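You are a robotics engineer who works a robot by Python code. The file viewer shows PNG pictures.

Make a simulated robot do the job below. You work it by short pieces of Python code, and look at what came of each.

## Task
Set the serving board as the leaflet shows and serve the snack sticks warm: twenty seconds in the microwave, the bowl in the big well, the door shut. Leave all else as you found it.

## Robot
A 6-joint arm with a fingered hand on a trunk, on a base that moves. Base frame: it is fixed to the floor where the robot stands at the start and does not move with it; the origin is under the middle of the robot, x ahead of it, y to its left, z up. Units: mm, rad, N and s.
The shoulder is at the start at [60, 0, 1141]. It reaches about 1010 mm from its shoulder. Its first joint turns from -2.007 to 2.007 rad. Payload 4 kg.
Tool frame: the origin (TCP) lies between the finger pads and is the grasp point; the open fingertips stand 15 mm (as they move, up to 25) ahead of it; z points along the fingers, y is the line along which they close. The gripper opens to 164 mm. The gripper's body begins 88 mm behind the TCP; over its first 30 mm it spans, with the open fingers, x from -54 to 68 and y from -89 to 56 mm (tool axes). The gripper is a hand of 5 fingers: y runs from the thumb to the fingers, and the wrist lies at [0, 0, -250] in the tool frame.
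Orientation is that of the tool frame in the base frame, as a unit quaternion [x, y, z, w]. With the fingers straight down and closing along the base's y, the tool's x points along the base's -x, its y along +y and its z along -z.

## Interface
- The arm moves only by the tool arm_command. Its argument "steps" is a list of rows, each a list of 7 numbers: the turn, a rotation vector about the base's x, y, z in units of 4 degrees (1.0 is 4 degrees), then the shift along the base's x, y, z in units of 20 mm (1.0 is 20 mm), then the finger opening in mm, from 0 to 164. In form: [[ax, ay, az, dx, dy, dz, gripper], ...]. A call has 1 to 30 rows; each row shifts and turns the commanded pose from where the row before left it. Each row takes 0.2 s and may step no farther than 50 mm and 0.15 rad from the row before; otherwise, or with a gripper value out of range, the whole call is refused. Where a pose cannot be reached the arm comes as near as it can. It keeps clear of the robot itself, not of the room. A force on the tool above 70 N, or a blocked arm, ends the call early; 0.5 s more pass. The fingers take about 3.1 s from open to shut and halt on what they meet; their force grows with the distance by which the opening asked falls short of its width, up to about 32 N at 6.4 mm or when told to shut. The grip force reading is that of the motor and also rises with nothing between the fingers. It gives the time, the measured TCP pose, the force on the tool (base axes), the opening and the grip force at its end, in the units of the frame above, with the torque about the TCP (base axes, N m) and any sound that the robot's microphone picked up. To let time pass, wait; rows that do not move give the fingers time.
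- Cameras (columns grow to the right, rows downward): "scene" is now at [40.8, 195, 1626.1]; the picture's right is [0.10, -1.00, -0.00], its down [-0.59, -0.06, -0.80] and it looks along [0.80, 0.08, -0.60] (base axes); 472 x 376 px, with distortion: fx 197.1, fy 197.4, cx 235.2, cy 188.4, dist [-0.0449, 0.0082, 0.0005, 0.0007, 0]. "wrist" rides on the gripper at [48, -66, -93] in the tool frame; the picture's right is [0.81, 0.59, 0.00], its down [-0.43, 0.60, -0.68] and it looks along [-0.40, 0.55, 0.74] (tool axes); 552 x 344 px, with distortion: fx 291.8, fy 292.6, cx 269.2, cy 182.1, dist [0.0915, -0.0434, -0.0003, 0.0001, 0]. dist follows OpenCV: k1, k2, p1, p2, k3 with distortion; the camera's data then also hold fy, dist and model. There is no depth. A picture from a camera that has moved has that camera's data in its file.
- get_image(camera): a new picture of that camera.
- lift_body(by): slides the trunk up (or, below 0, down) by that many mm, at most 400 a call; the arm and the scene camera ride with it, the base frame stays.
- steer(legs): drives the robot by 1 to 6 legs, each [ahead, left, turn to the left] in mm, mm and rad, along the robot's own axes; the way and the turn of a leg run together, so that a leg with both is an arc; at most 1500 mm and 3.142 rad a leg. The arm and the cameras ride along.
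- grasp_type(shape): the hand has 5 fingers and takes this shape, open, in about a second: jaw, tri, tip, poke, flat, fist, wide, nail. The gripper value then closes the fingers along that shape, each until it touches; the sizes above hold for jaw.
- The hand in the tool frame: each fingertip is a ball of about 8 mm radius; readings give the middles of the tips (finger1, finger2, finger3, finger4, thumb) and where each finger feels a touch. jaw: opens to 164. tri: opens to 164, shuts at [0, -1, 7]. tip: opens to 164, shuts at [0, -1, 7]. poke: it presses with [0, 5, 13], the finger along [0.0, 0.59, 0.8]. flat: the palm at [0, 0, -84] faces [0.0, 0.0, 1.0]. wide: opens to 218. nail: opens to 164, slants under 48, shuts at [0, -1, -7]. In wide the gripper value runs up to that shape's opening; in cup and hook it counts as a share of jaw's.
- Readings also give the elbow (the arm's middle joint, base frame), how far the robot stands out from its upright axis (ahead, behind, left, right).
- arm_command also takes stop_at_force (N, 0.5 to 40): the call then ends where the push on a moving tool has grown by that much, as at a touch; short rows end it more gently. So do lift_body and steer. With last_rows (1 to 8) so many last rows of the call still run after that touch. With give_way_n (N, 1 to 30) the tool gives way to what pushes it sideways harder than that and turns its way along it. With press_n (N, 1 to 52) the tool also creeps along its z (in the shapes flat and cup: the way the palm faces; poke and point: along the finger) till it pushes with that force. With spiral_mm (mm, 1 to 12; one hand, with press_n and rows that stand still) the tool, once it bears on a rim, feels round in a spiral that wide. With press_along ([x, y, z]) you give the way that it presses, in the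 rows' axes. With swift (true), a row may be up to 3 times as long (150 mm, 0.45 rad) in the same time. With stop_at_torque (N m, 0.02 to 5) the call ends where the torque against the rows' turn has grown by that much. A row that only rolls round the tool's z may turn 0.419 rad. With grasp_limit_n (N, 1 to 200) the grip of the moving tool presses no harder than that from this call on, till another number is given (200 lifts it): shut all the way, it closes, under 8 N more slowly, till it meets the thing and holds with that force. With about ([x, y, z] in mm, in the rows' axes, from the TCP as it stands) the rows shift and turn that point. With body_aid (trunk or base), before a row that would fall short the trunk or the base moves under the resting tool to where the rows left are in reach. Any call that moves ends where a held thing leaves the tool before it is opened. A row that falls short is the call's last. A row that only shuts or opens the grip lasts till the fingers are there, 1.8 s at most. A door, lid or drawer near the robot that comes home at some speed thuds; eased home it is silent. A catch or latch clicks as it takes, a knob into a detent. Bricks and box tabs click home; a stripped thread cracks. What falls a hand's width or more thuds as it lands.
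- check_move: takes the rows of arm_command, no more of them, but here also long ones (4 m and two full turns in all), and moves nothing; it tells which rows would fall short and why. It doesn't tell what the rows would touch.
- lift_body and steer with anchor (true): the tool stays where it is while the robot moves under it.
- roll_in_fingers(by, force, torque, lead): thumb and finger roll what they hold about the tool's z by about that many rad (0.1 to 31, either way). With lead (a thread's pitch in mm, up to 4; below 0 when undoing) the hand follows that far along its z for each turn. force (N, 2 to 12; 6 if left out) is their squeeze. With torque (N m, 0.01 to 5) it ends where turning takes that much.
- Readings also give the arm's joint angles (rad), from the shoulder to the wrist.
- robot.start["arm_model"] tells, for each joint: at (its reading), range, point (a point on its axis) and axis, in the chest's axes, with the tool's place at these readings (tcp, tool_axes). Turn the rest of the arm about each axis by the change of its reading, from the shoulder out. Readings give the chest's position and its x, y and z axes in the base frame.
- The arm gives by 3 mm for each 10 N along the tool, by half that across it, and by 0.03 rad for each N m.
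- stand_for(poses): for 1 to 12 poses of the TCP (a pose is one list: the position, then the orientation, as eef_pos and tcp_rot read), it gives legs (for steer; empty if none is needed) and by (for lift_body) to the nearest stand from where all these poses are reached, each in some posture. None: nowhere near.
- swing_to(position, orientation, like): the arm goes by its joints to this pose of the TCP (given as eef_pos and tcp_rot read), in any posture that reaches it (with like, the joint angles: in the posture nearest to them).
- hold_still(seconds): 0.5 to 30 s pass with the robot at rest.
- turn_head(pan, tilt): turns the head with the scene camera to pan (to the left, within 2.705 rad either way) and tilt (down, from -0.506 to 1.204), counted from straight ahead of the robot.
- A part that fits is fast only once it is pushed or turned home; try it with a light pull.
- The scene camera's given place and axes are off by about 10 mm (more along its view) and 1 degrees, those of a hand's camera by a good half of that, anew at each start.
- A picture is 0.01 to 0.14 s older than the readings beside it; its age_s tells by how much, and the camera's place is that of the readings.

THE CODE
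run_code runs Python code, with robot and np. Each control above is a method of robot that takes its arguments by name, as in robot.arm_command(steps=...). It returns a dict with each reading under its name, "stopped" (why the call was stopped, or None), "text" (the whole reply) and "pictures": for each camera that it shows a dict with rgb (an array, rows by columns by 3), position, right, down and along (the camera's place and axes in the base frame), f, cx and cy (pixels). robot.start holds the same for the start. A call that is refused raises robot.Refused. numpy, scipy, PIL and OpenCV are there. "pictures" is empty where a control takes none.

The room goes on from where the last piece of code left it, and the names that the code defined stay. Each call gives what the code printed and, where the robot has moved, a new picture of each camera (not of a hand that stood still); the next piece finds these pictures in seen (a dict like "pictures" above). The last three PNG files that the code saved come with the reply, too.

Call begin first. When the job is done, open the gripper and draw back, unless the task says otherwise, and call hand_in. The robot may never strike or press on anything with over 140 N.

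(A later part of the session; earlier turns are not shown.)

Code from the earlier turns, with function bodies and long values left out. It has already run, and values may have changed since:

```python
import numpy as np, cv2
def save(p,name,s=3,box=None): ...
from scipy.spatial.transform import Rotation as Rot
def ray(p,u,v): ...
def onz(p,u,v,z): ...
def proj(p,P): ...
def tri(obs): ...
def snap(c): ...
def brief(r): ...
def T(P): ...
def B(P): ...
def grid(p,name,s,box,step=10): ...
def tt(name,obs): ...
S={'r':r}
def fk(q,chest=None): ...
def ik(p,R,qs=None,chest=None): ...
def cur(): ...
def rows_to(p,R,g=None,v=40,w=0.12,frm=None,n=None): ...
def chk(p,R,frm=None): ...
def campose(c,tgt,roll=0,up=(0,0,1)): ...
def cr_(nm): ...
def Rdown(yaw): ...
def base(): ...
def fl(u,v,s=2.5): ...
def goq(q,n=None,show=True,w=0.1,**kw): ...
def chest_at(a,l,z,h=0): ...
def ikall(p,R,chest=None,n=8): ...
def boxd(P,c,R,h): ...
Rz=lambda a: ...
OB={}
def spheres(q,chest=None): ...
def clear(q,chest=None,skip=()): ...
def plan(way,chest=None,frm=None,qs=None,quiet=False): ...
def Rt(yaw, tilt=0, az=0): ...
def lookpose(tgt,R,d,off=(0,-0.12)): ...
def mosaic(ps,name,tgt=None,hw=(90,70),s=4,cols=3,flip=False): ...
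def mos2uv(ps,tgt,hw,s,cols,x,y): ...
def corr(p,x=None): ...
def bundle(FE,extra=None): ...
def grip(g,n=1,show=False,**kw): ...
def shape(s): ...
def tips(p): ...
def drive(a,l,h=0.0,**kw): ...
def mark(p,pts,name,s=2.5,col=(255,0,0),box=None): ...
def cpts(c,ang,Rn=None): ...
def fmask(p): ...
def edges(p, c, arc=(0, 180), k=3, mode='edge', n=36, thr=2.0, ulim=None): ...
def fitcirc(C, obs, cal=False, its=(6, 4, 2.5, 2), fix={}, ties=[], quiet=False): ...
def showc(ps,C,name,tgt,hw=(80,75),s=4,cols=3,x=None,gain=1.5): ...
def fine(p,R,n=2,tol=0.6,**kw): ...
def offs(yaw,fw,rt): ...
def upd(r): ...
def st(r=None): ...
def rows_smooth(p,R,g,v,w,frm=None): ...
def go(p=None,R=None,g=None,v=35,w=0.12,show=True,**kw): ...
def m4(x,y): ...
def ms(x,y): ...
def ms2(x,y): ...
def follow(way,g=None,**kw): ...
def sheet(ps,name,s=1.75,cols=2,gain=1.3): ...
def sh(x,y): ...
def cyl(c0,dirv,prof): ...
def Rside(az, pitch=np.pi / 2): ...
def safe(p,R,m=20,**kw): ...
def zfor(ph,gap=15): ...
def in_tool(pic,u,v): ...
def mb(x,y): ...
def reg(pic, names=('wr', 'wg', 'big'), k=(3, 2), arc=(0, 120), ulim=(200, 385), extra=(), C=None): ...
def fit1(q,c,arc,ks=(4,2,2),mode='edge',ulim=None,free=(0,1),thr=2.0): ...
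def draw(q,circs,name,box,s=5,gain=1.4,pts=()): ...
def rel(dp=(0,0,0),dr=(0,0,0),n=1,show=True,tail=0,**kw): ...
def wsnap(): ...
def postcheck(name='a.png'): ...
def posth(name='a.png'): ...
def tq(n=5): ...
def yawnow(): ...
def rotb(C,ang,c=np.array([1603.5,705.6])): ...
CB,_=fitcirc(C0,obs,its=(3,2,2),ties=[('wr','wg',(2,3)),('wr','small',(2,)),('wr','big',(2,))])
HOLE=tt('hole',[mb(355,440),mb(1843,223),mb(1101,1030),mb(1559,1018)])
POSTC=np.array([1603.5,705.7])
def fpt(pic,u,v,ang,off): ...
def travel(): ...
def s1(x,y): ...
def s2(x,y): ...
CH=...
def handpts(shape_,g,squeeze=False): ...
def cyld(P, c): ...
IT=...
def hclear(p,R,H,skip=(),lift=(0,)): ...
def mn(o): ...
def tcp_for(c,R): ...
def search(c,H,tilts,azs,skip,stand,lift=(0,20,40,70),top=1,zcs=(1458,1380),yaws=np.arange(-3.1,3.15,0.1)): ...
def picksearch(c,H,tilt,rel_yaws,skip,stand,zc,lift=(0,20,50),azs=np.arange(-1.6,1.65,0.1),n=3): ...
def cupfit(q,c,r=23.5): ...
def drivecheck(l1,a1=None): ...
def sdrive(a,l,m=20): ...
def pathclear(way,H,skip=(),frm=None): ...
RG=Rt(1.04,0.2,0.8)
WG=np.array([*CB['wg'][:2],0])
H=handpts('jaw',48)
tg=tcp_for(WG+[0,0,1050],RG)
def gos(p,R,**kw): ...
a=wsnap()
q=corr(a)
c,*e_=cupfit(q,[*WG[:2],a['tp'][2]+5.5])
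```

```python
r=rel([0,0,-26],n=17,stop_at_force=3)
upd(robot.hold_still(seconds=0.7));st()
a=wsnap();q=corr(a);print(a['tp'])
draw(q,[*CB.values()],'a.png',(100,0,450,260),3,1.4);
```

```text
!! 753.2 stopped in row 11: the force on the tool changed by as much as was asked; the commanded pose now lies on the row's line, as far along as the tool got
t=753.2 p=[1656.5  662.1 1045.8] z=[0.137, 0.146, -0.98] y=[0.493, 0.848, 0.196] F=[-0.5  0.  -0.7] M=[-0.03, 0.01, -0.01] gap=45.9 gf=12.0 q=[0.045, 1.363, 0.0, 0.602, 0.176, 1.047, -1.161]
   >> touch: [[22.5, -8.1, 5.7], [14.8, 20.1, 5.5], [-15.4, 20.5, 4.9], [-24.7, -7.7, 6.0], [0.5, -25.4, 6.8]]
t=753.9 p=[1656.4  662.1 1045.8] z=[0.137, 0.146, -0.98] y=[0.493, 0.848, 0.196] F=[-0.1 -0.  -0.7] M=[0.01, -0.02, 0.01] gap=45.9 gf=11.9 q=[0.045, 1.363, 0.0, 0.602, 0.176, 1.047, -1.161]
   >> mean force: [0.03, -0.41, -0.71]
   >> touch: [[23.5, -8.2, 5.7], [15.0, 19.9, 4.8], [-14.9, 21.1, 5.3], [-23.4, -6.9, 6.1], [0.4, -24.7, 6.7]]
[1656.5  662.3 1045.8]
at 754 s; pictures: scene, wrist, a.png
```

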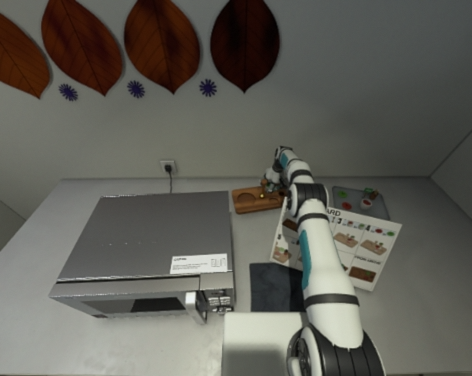

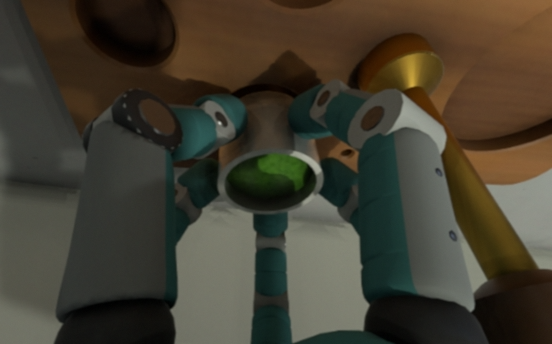

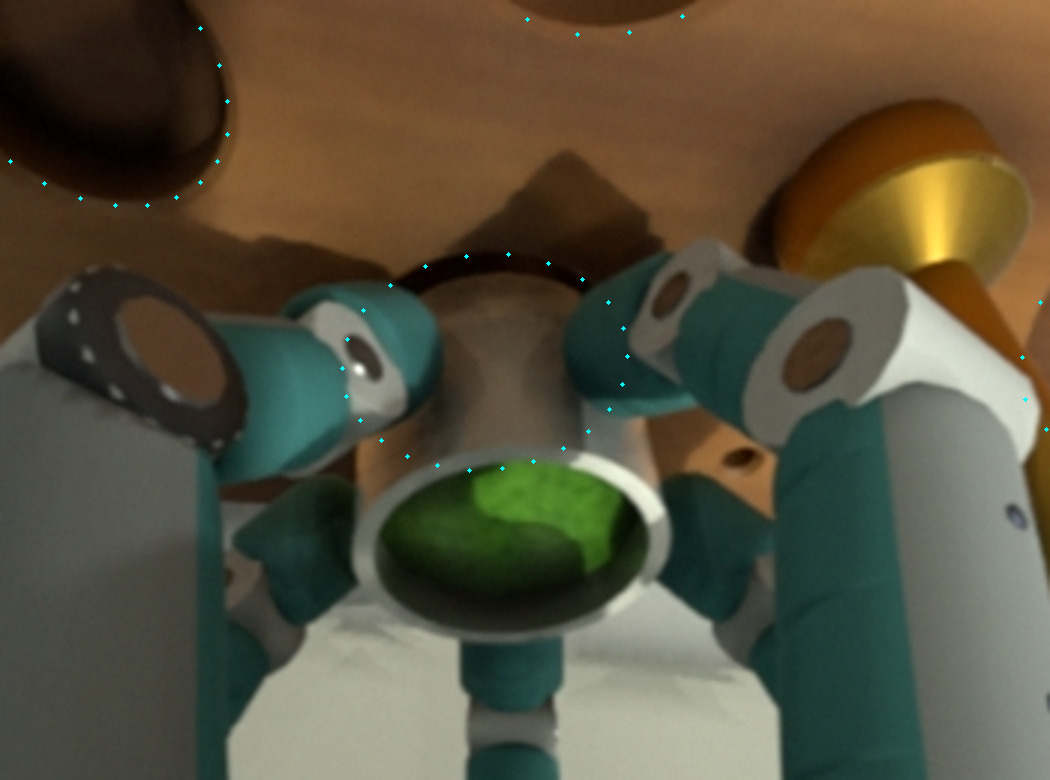

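```python
rel([-1.9,-0.9,0.5],n=1,tail=2,show=False)
r=rel([0,0,-14],n=12,stop_at_force=3.5)
upd(robot.hold_still(seconds=0.7));st()
a=wsnap();q=corr(a);print(a['tp'])
draw(q,[*CB.values()],'a.png',(100,0,450,260),3,1.4);
```

```text
!! 756.3 stopped in row 5: the force on the tool changed by as much as was asked; the commanded pose now lies on the row's line, as far along as the tool got
t=756.3 p=[1654.5  660.8 1044.5] z=[0.137, 0.144, -0.98] y=[0.493, 0.848, 0.194] F=[ 0.2 -2.  -1. ] M=[-0.04, -0.03, 0.0] gap=45.6 gf=11.5 q=[0.045, 1.356, 0.0, 0.621, 0.176, 1.037, -1.162]
   >> touch: [[23.0, -7.8, 7.0], [15.2, 19.0, 4.9], [-14.8, 21.3, 4.6], [-23.9, -8.4, 5.8], [0.4, -24.3, 7.1]]
t=757.0 p=[1654.5  660.8 1044.5] z=[0.139, 0.142, -0.98] y=[0.493, 0.848, 0.193] F=[ 0.7 -2.7  0.2] M=[-0.02, -0.02, 0.01] gap=45.6 gf=12.3 q=[0.045, 1.354, 0.0, 0.623, 0.176, 1.035, -1.162]
   >> mean force: [-0.3, -1.87, 0.43]
   >> touch: [[22.6, -7.5, 7.7], [15.0, 19.5, 4.3], [-15.0, 20.9, 5.3], [-23.7, -8.1, 6.2], [0.3, -24.7, 6.5]]
[1655.2  661.3 1044.3]
at 757 s; pictures: scene, wrist, a.png
```

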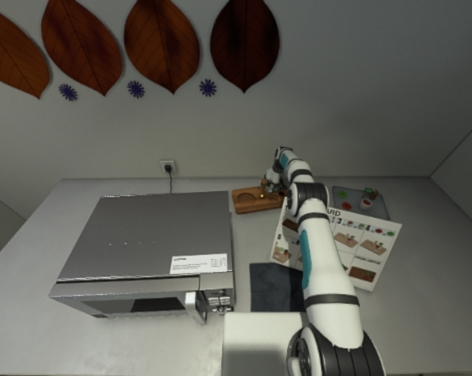

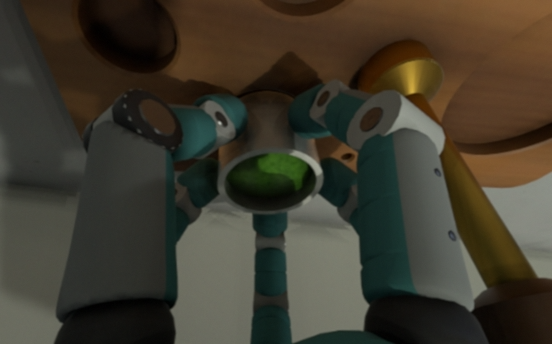

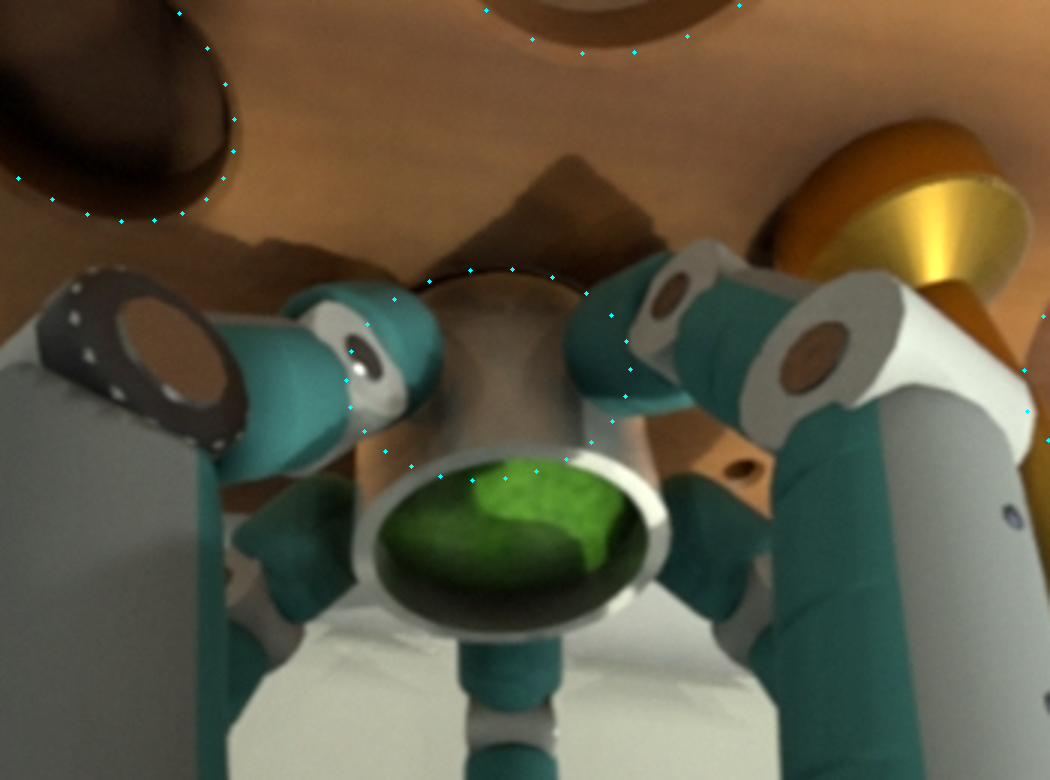

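```python
rel([0,-1.3,0.3],n=1,tail=4)
r=rel([0,0,-12],n=10,stop_at_force=4)
upd(robot.hold_still(seconds=0.7));st()
a=wsnap();q=corr(a);print(a['tp'])
draw(q,[*CB.values()],'a.png',(100,0,552,344),3,1.4);
```

```text
t=758.0 p=[1654.5  660.4 1044.2] z=[0.137, 0.146, -0.98] y=[0.493, 0.848, 0.196] F=[ 0.4 -0.7 -0.1] M=[0.02, -0.02, -0.03] gap=45.4 gf=11.9 q=[0.047, 1.354, 0.0, 0.623, 0.178, 1.033, -1.164]
   >> mean force: [0.4, -1.42, 0.1]
   >> touch: [[22.8, -8.4, 6.5], [14.7, 20.1, 4.3], [-15.1, 20.7, 3.8], [-23.7, -6.7, 6.5], [-0.5, -24.6, 7.5]]
   !! 760.4 stopped in row 9: the force on the tool changed by as much as was asked; the commanded pose now lies on the row's line, as far along as the tool got
t=760.4 p=[1654.4  659.9 1036.8] z=[0.137, 0.144, -0.98] y=[0.491, 0.849, 0.194] F=[ 0.5 -0.6 -0.9] M=[-0.02, 0.06, 0.02] gap=45.3 gf=11.6 q=[0.047, 1.37, 0.0, 0.609, 0.176, 1.033, -1.166]
   >> touch: [[23.4, -7.8, 6.8], [14.7, 21.3, 5.3], [-15.2, 22.0, 4.8], [-23.4, -8.7, 6.7], [0.2, -23.9, 7.9]]
t=761.1 p=[1654.4  659.8 1036.8] z=[0.137, 0.144, -0.98] y=[0.493, 0.848, 0.194] F=[ 0.1  0.2 -0.4] M=[0.02, -0.02, 0.01] gap=45.4 gf=12.4 q=[0.047, 1.368, 0.0, 0.614, 0.178, 1.031, -1.166]
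   >> mean force: [-0.21, 0.01, -0.34]
   >> touch: [[22.2, -8.0, 7.0], [15.2, 20.7, 4.7], [-15.2, 20.7, 4.4], [-24.4, -7.4, 6.4], [0.1, -23.5, 6.0]]
[1655.   660.8 1037. ]
at 761 s; pictures: scene, wrist, a.png
```

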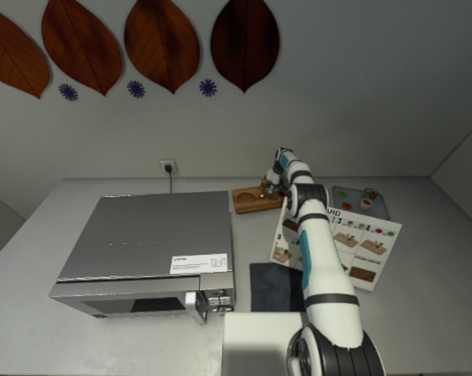

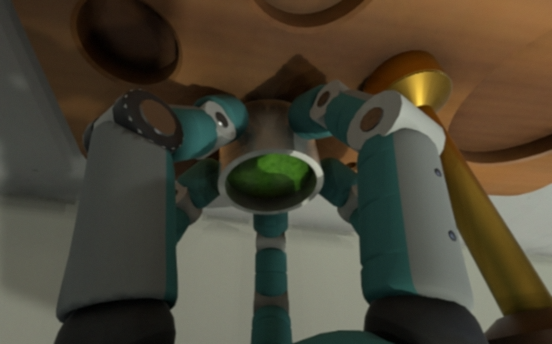

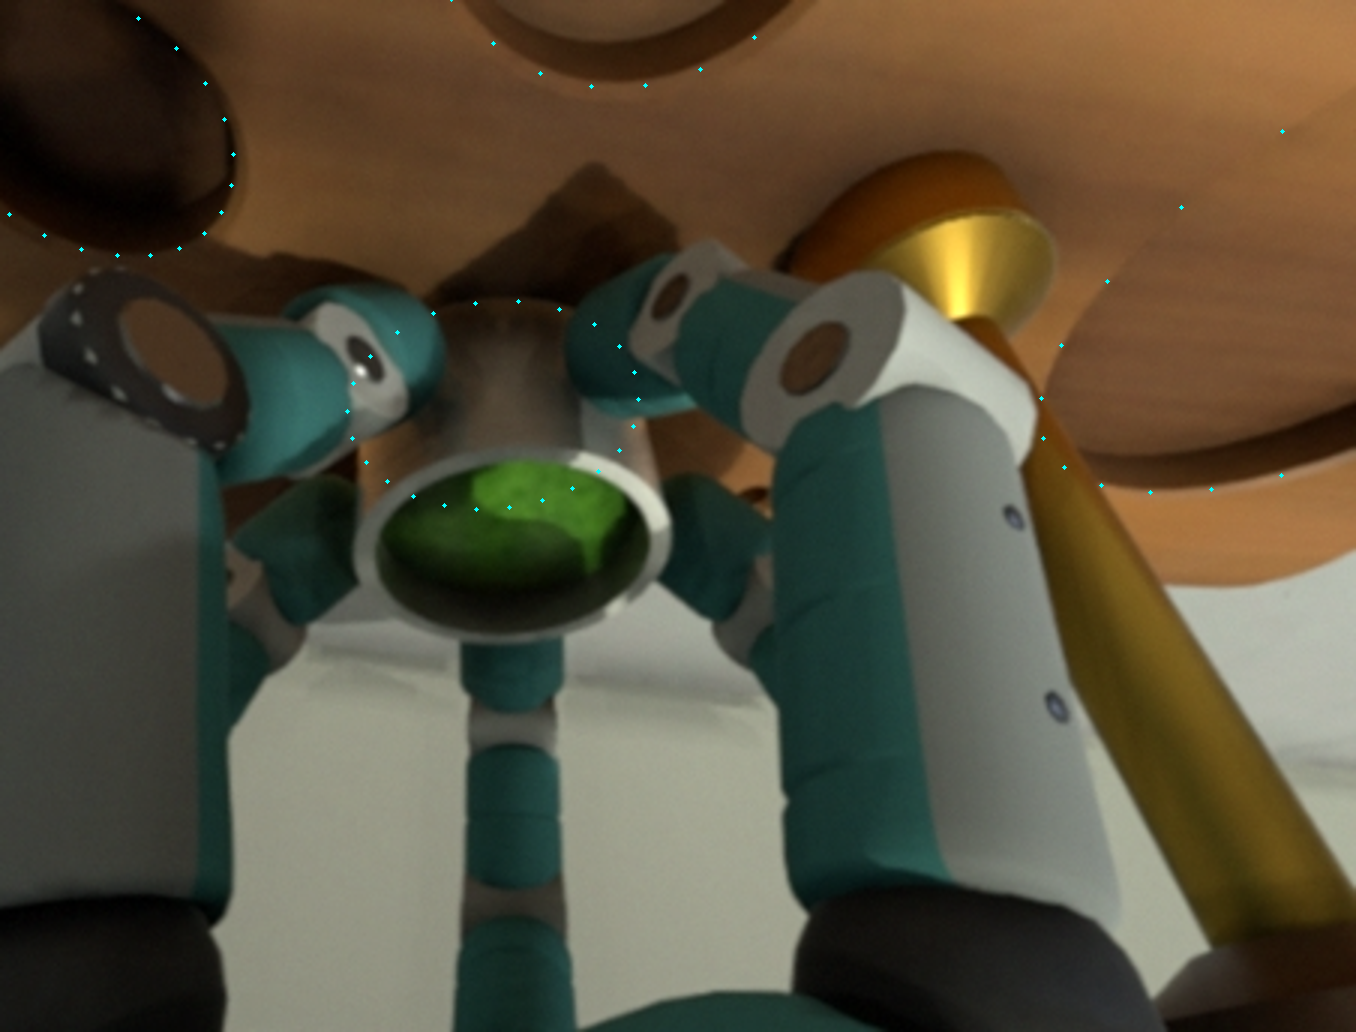

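```python
grip(0,1,grasp_limit_n=4)
grip(52,2);grip(58,2);st()
IT['gc']=[[*WG[:2],1001,1043,25]]
p,R=cur();print(pathclear([(p+[0,0,125],R)],handpts('jaw',58)))
rel([0,0,40],n=10,stop_at_force=4,show=False);a=wsnap()
r=rel([0,0,90],n=18,stop_at_force=4);b=wsnap()
for q in (a,b): print(fit1(corr(q),[*WG[:2],1042.5,23.5],(0,180),ks=(4,2,2),mode='ridge',thr=10))
sheet([a,b],'a.png')
```

```text
t=763.4 p=[1654.3  659.6 1036.8] z=[0.137, 0.144, -0.98] y=[0.493, 0.848, 0.194] F=[ 0.2 -0.3  0.2] M=[-0.05, 0.02, 0.04] gap=57.8 gf=0.1 q=[0.047, 1.368, 0.0, 0.614, 0.178, 1.031, -1.168]
   >> mean force: [0.29, 0.23, 0.04]
   >> touch: [-, -, -, -, [4.6, -38.5, 14.6]]
{'post': (8.7, 5), 'board': (7.0, 4), 'gc': (1.0, 2)}
t=769.9 p=[1655.9  660.  1166.6] z=[0.137, 0.144, -0.98] y=[0.493, 0.848, 0.194] F=[ 0.7 -0.1  0.7] M=[-0.02, 0.03, 0.01] gap=58.9 gf=0.1 q=[0.047, 1.166, 0.0, 0.665, 0.164, 1.18, -1.138]
(array([1656. ,  662.1, 1042.5,   23.5]), 0.13, 36)
(array([1656.1,  662.2, 1042.5,   23.5]), 0.41, 63)
at 770 s; pictures: scene, wrist, a.png
```

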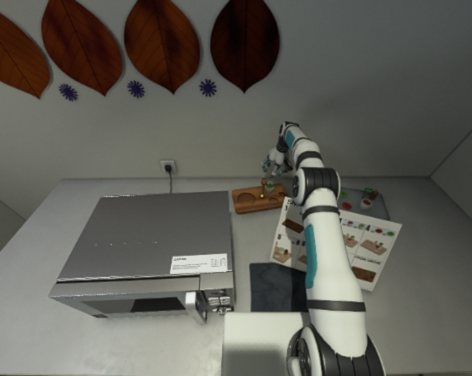

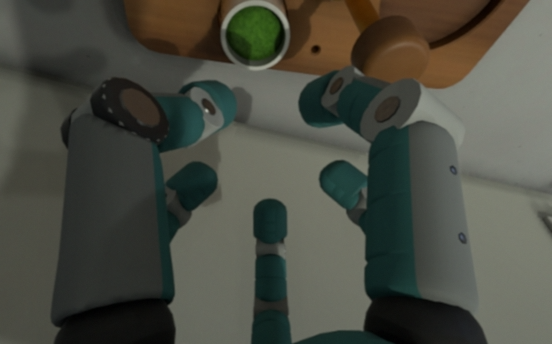

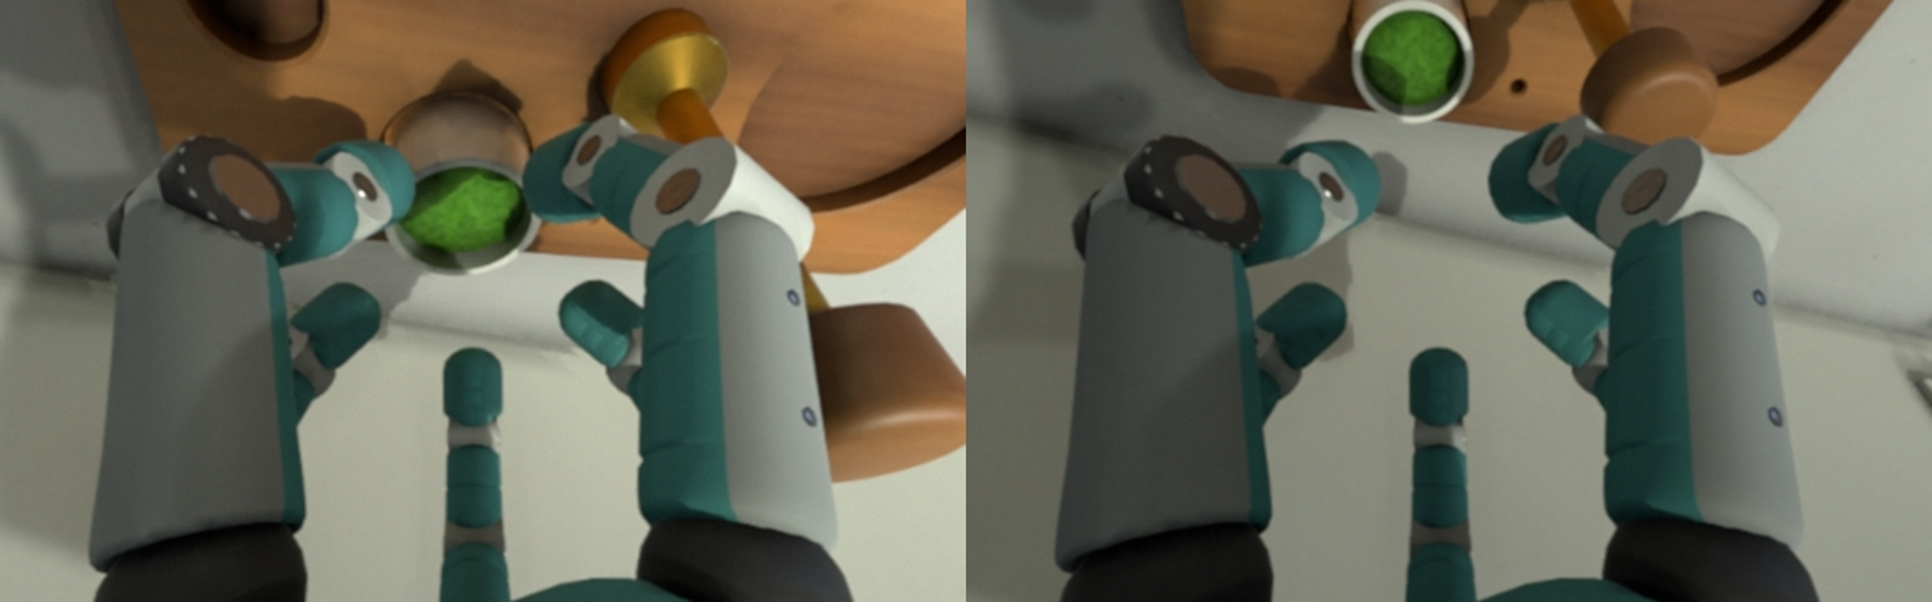

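```python
gos([1600,570,1175],Rt(0.9),v=15)
safe([1550,560,1175],Rt(0.9),show=False)
sdrive(802,190);sdrive(816,150)
R=Rt(0.9);cup=np.array([1549.8,146.2,1033.7])
safe(tcp_for(cup+[0,0,90],R),R,m=5,g=62,show=False)
print(hclear(tcp_for(cup+[0,0,-10],R),R,handpts('jaw',62),skip=('rc','board','post'),lift=(0,20,40)))
fine(tcp_for(cup+[0,0,30],R),R,v=10);a=wsnap()
c,*e_=cupfit(corr(a),cup);print(c,e_,a['tp'])
draw(corr(a),[c,CH['hold']],'a.png',(120,20,440,280),3,1.8);
```

```text
base (array([801.2, 181.3]), 0.012) None 2.9
base (array([821.8, 148.3]), -0.008) None 1.5
{'rl': (30.0, 1), 'gl': (63.2, 2), 'hold': (15.1, 3), 'flag': (15.7, 2), 'tray': (23.2, 0), 'gc': (429.1, 1)}
t=783.9 p=[1550.1  145.7 1069.8] z=[0.002, -0.002, -1.0] y=[0.62, 0.785, -0.001] F=[-0.3 -0.2  0. ] M=[-0.0, 0.01, 0.0] gap=62.2 gf=0.1 q=[0.009, 1.011, 0.0, 1.199, 0.002, 0.927, -0.915]
[1548.8  146.8 1033.7   23.5] [0.1, 40] [1550.6  145.6 1069.5]
at 784 s; pictures: scene, wrist, a.png
```

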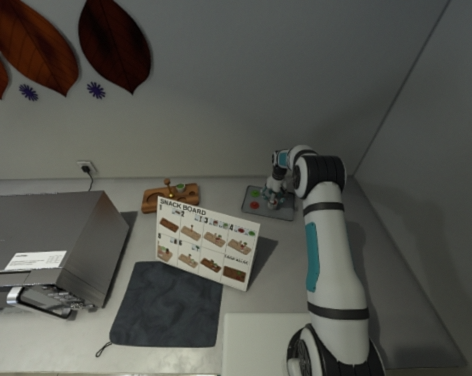

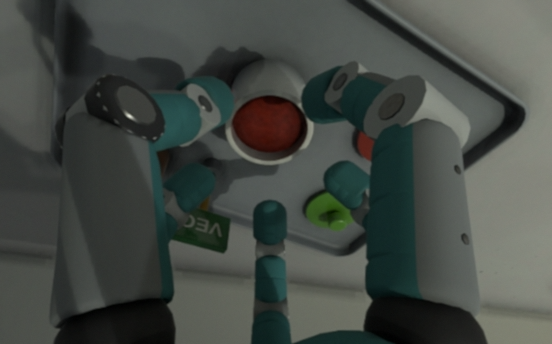

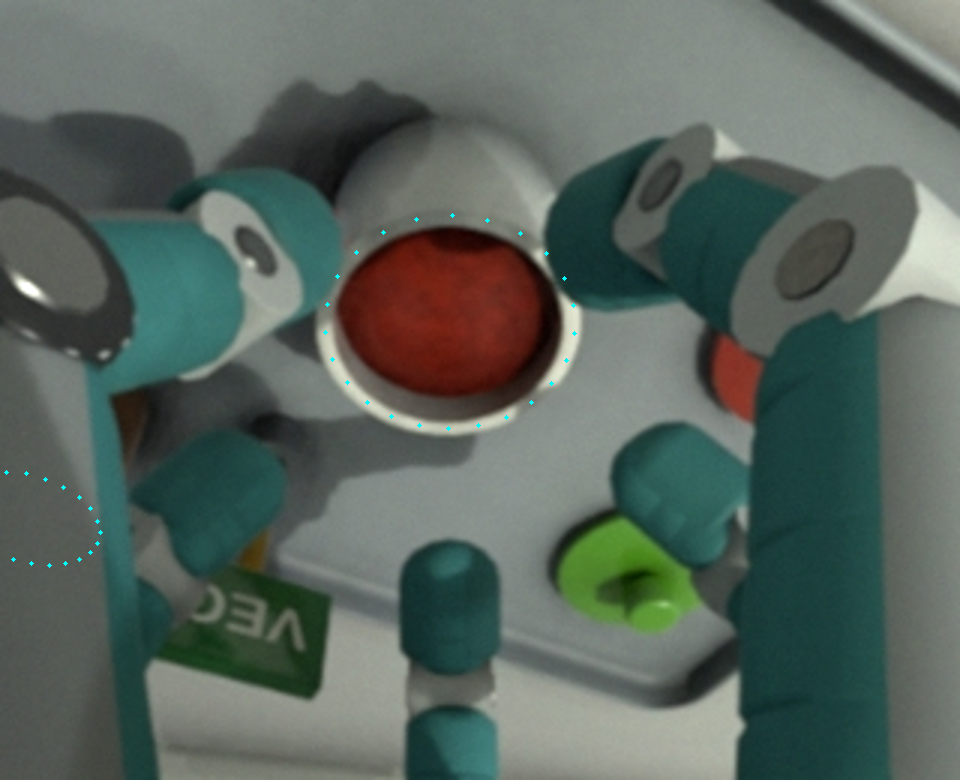

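```python
cup=np.array([1549.3,146.6,1033.7])
fine(tcp_for(cup+[0,0,-9.5],R),R,v=6,stop_at_force=3)
grip(54,2);grip(0,3,grasp_limit_n=4)
r=grip(0,3,show=True,grasp_limit_n=12);b=wsnap();DBc=b['tp'][2]-992;print(DBc)
assert 40<r['finger_gap']<52
rel([0,0,15],n=5,show=False);rel([0,0,70],n=8,tail=3)
IT.pop('rc')
safe([1530,40,1130],Rt(1.1),v=10,w=0.05,m=5,show=False)
sdrive(802,630);sdrive(816,660);st()
RR=Rt(1.1);WR=np.array([*CB['wr'][:2],0]);tg=tcp_for(WR+[0,0,1052],RR)
way=[([1540,575,1085],RR),([*tg[:2],1080],RR),(tg,RR),(tg-[0,0,22],RR)]
print(pathclear(way,handpts('jaw',48)));plan(way)
```

```text
t=787.0 p=[1548.6  148.5 1030.4] z=[0.001, 0.008, -1.0] y=[0.62, 0.785, 0.007] F=[-0.7  0.1  0.4] M=[-0.03, 0.03, 0.02] gap=62.2 gf=0.0 q=[0.007, 1.08, 0.0, 1.178, 0.01, 0.88, -0.918]
t=790.8 p=[1548.5  148.1 1029.9] z=[0.001, 0.008, -1.0] y=[0.62, 0.785, 0.007] F=[-0.2  0.4  0.4] M=[-0.01, 0.01, -0.01] gap=46.8 gf=11.9 q=[0.009, 1.08, 0.0, 1.178, 0.01, 0.88, -0.918]
   >> mean force: [-0.18, -0.12, 0.27]
   >> touch: [[23.4, -8.2, 6.2], [15.4, 20.1, 5.4], [-14.4, 20.5, 6.2], [-22.6, -6.8, 5.7], [0.5, -23.9, 5.8]]
37.557106378760864
t=794.6 p=[1549.6  148.1 1114.7] z=[0.001, 0.008, -1.0] y=[0.62, 0.785, 0.007] F=[-0.6  0.  -1.6] M=[-0.04, 0.05, 0.01] gap=46.4 gf=11.5 q=[0.009, 0.937, 0.0, 1.21, 0.01, 0.991, -0.918]
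   >> mean force: [0.18, -0.18, -0.89]
   >> touch: [[23.8, -8.2, 6.2], [15.1, 21.0, 6.5], [-13.6, 20.8, 5.8], [-22.6, -7.4, 6.0], [-0.5, -23.8, 5.4]]
base (array([791. , 639.3]), 0.005) None 3.4
base (array([821.2, 659.4]), 0.0) None 1.3
t=802.8 p=[1530.7  551.6 1131.9] z=[-0.008, 0.001, -1.0] y=[0.457, 0.889, -0.003] F=[ 0.7  0.6 -0.5] M=[0.0, -0.01, 0.03] gap=45.7 gf=11.6 q=[0.171, 0.885, 0.0, 1.257, -0.002, 1.004, -1.264]
   >> touch: [[22.7, -6.4, 5.5], [14.6, 20.8, 5.8], [-12.5, 20.8, 6.7], [-22.9, -7.2, 5.3], [-0.6, -23.8, 6.4]]
{'post': (9.0, 5), 'board': (7.5, 0), 'gc': (10.0, 2)}
plan err 0.0 [0.03, 1.15, 0.0, 1.04, 0.0, 0.96, -1.13] {'leaf': (72, 'fore'), 'table': (33, 'f3'), 'post': (-7, 'palm')}
at 803 s; pictures: scene, wrist
```

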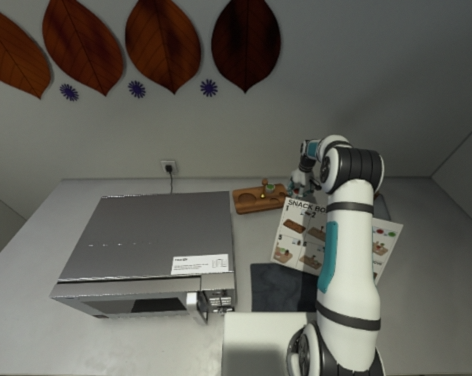

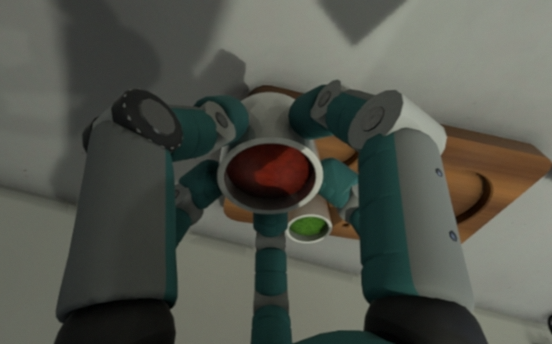

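```python
gos(*way[0],v=10);gos(*way[1],v=6,stop_at_force=4)
fine(tg+[0,0,2],RR,v=5,stop_at_force=4)
a=wsnap();q=corr(a);print(a['tp'])
c,*e_=cupfit(q,[*WR[:2],a['tp'][2]+4.2]);print(c,e_)
w,*e_=fit1(q,CB['wr'],(130,180),ks=(4,2,2));print(w,e_)
draw(q,[c,*CB.values(),[*HOLE,3],[*POSTC,1027.7,15.5],[*WG[:2],1042.5,23.5]],'a.png',(100,20,450,300),3.5,1.4);
```

```text
t=811.1 p=[1572.2  645.6 1061.6] z=[0.003, -0.008, -1.0] y=[0.455, 0.89, -0.006] F=[-0.7 -0.1 -1.4] M=[-0.01, -0.02, 0.03] gap=45.7 gf=11.8 q=[0.024, 1.093, 0.0, 1.065, -0.009, 0.979, -1.115]
   >> touch: [[24.3, -7.1, 6.4], [14.7, 21.1, 5.9], [-14.3, 21.1, 6.4], [-22.5, -7.2, 6.6], [0.5, -23.6, 6.6]]
[1572.8  645.2 1061.3]
[1571.2  645.8 1065.5   23.5] [0.29, 39]
[1572.1  643.7 1010.6   26.1] [0.27, 21]
at 811 s; pictures: scene, wrist, a.png
```

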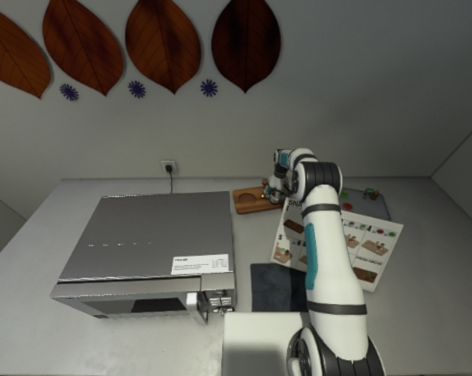

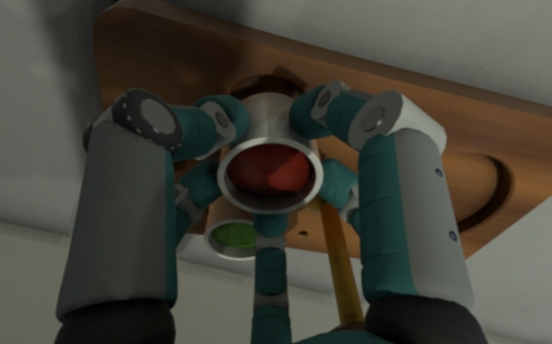

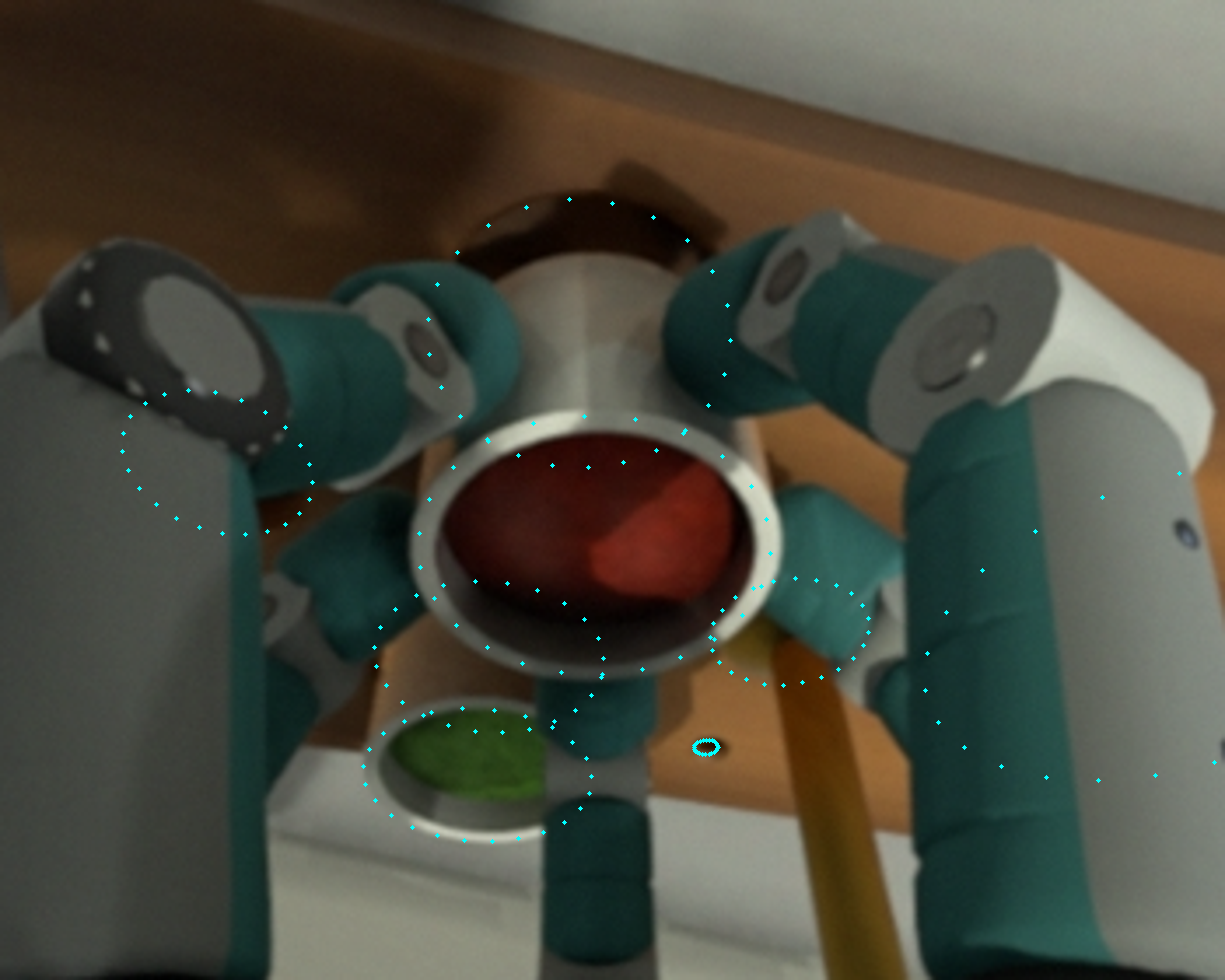

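```python
def meanF(t=0.8):
    r=upd(robot.hold_still(seconds=t));return T(r['mean force'])
def insert(zt,f=3.5,tries=5,step=1.3):
    for i in range(tries):
        z=cur()[0][2];n=int(np.ceil((z-zt+4)/step))
        r=rel([0,0,-(z-zt+4)],n=min(n,30),stop_at_force=f,show=False)
        F=meanF();p=cur()[0];print(i,p,F)
        if p[2]<zt+1.8: return True
        h=np.linalg.norm(F[:2])
        if h<0.5: return False
        rel([*(F[:2]/h*np.clip(h*0.6,0.8,1.4)),0.3],tail=2,show=False)
    return False
rel([0.2,-1.2,0],tail=1,show=False)
ok=insert(1000.6+DBc);print(ok)
a=wsnap();draw(corr(a),[*CB.values()],'a.png',(100,20,450,300),3,1.4);
```

```text
!! 816.6 stopped in row 21: the force on the tool changed by as much as was asked; the commanded pose now lies on the row's line, as far along as the tool got
0 [1571.6  642.4 1038.2] [-0.7 -0.1  0.8]
True
at 817 s; pictures: scene, wrist, a.png
```

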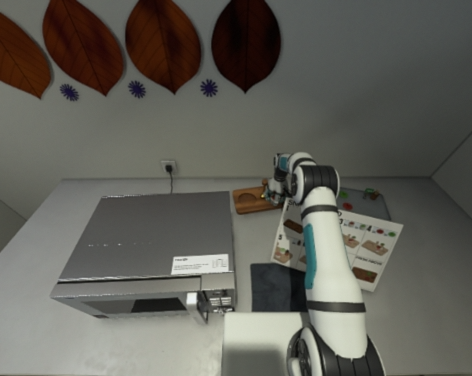

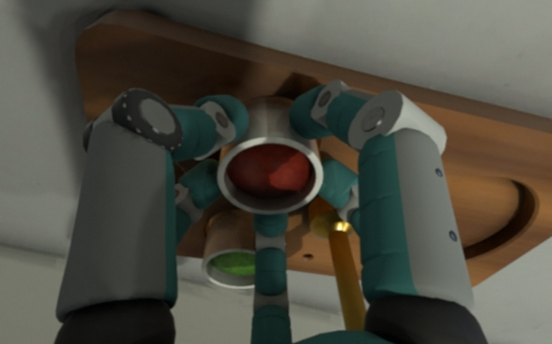

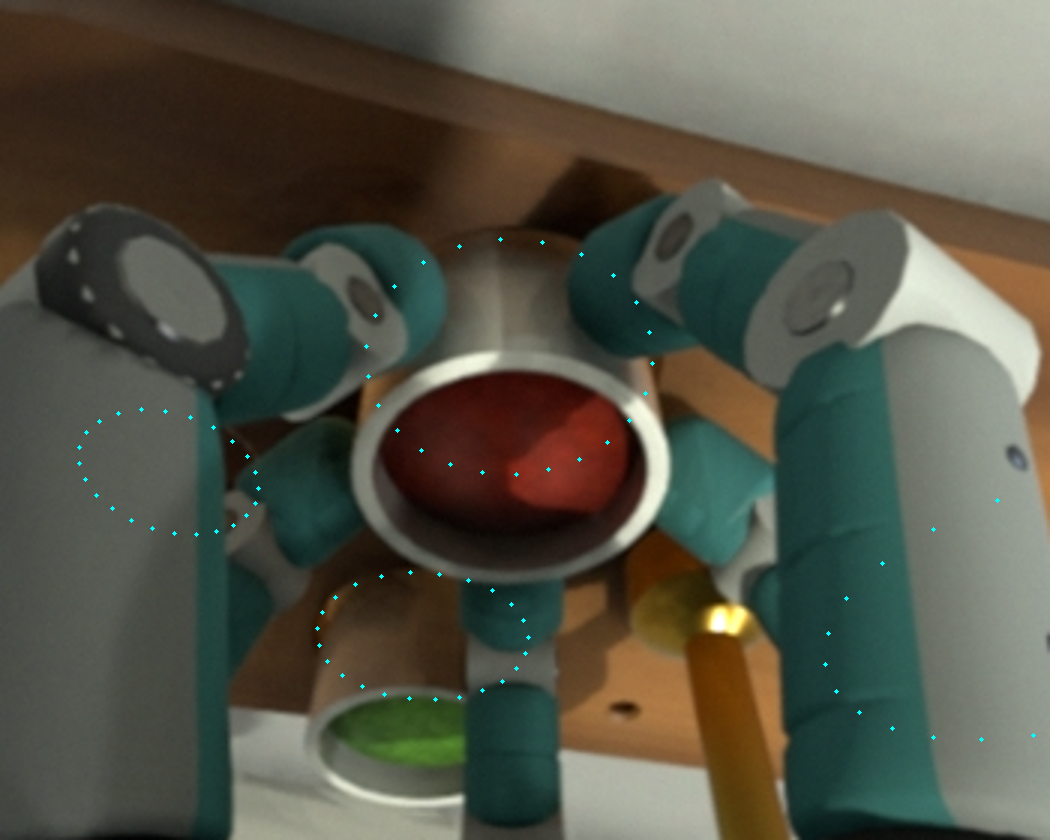

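```python
st()
grip(0,1,grasp_limit_n=4); grip(52,2); grip(58,2)
p,R=cur()[:2] if isinstance(cur(),tuple) else (None,None)
print(p,R)
import inspect
```

```text
t=817.4 p=[1571.6  642.4 1038.2] z=[0.002, -0.004, -1.0] y=[0.455, 0.89, -0.003] F=[-0.4 -0.2  1.2] M=[0.13, -0.1, 0.02] gap=45.7 gf=11.5 q=[0.028, 1.138, 0.0, 1.044, -0.005, 0.955, -1.122]
   >> mean force: [-0.72, 0.13, 0.82]
   >> touch: [[24.3, -7.6, 5.8], [15.7, 20.4, 5.9], [-12.9, 21.1, 5.5], [-23.0, -6.7, 5.8], [-0.3, -24.5, 6.4]]
[1573.6  644.7 1037.5] [[-0.9  0.5  0. ]
 [ 0.5  0.9 -0. ]
 [-0.  -0.  -1. ]]
at 821 s; pictures: scene, wrist
```

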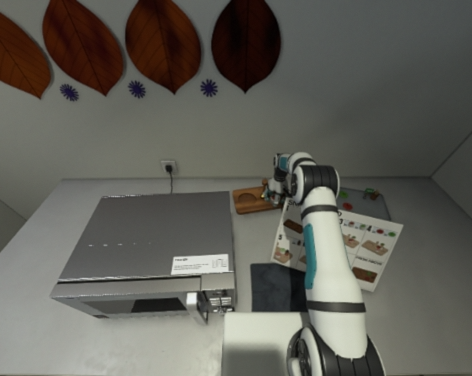

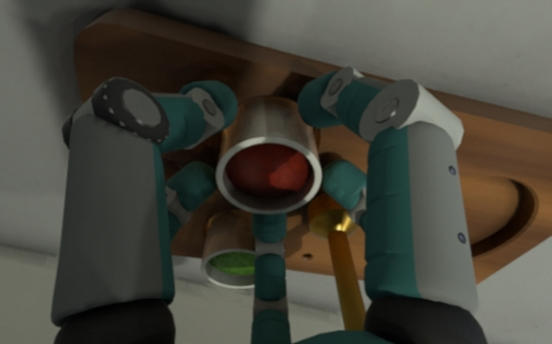

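```python
st()
p,R=cur()
r=go(p+[0,0,40],R,v=8,stop_at_force=4)
if not r['stopped']: r=go(p+[0,0,135],R,v=12,stop_at_force=4)
IT['rc']=[[*WR[:2],1001,1043,25]]
print(IT, WR)
```

```text
t=820.7 p=[1573.6  644.7 1037.5] z=[0.002, -0.004, -1.0] y=[0.455, 0.89, -0.003] F=[ 0.1 -2.2  0.1] M=[0.21, 0.03, -0.05] gap=57.8 gf=0.0 q=[0.028, 1.136, 0.0, 1.049, -0.003, 0.953, -1.121]
   >> mean force: [-1.22, -0.95, 0.06]
t=822.9 p=[1572.   644.  1076.5] z=[-0.001, -0.008, -1.0] y=[0.455, 0.89, -0.007] F=[ 0.3 -0.4 -1.3] M=[-0.01, -0.03, -0.03] gap=57.8 gf=0.0 q=[0.026, 1.066, 0.0, 1.072, -0.009, 1.002, -1.115]
t=827.1 p=[1574.   644.9 1172. ] z=[0.0, 0.0, -1.0] y=[0.455, 0.89, 0.0] F=[1.  0.9 0. ] M=[-0.01, 0.02, -0.03] gap=57.8 gf=0.0 q=[0.028, 0.932, 0.0, 1.066, 0.0, 1.141, -1.124]
{'rl': [[1553.8, 241.9, 992, 1001, 26], [1553.8, 241.9, 992, 1016, 8]], 'gl': [[1640.9, 234.5, 992, 1001, 26], [1640.9, 234.5, 992, 1016, 8]], 'hold': [[1618, 70, 992, 1058, 16]], 'flag': [[np.float64(1616.5), np.float64(100.6), 1040, 1067, 4], [np.float64(1618.0), np.float64(106.6), 1040, 1067, 4], [np.float64(1619.5), np.float64(112.6), 1040, 1067, 4], [np.float64(1621.0), np.float64(118.6), 1040, 1067, 4], [np.float64(1622.5), np.float64(124.6), 1040, 1067, 4], [np.float64(1624.0), np.float64(130.6), 1040, 1067, 4], [np.float64(1625.5), np.float64(136.6), 1040, 1067, 4], [1620.5, 118.5, 992, 1040, 3]], 'post': [[1603.5, 705.7, 1014, 1032, 16], [1603.5, 705.7, 1014, 1115, 5.5], [1603.5, 705.7, 1113, 1136, 15.6]], 'board': [[np.float64(1586.5), np.float64(789.0), 990, 1014, 78], [np.float64(1590.75), np.float64(768.1750000000001), 990, 1014, 78], [np.float64(1595.0), np.float64(747.35), 990, 1014, 78], [np.float64(1599.25), np.float64(726.5250000000001), 990, 1014, 78], [np.float64(1603.5), np.float64(705.7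), 990, 1014, 78], [np.float64(1607.75), np.float64(684.875), 990, 1014, 78], [np.float64(1612.0), np.float64(664.0500000000001), 990, 1014, 78], [np.float64(1616.25), np.float64(643.225), 990, 1014, 78], [np.float64(1620.5), np.float64(622.4000000000001), 990, 1014, 78]], 'tray': [[1560, 150, 900, 992, 400]], 'gc': [[np.float64(1657.035749283541), np.float64(662.6139940513904), 1001, 1043, 25]], 'rc': [[np.float64(1573.534416054886), np.float64(644.1190077394557), 1001, 1043, 25]]} [1573.5  644.1    0. ]
at 827 s; pictures: scene, wrist
```

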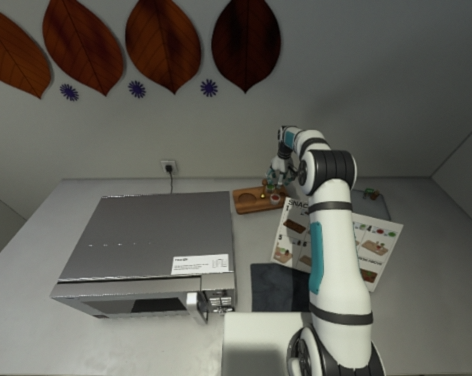

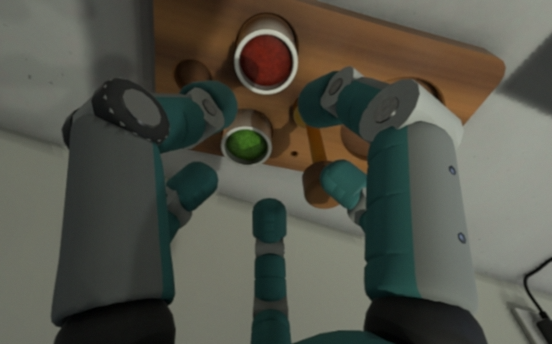

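```python
w1=wsnap();q=corr(w1)
for c in ([1572,643,1042.5],[1656,662.2,1042.5]):
    print(fit1(q,[*c,23.5],(0,360),ks=(4,2,2),mode='ridge',thr=10))
draw(q,[[1572,643,1042.5,23.5],[1656,662.2,1042.5,23.5],[1628.2,594.8,1014,17.2],[1661.5,723.3,1014,3.5]],'a.png',(150,0,390,200),s=5)
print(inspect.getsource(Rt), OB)
```

```text
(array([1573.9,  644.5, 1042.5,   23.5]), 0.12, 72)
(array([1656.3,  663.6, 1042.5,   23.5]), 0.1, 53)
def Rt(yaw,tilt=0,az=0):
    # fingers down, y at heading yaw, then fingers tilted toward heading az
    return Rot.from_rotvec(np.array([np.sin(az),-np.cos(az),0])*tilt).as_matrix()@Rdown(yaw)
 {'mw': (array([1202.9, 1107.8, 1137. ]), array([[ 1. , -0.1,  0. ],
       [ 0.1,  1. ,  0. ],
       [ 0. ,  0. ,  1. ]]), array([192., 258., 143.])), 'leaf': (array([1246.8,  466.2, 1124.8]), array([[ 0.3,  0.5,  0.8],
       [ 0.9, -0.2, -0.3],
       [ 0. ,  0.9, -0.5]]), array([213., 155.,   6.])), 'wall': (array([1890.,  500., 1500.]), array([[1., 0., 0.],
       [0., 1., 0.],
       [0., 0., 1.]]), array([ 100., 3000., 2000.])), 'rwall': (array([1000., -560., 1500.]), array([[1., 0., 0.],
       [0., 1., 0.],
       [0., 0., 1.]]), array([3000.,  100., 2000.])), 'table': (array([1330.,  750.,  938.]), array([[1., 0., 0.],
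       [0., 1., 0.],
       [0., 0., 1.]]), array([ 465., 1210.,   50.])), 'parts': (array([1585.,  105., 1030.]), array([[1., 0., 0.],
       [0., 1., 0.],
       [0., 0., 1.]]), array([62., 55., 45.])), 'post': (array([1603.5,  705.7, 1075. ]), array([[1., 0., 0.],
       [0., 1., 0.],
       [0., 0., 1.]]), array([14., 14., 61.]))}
at 827 s; pictures: a.png
```

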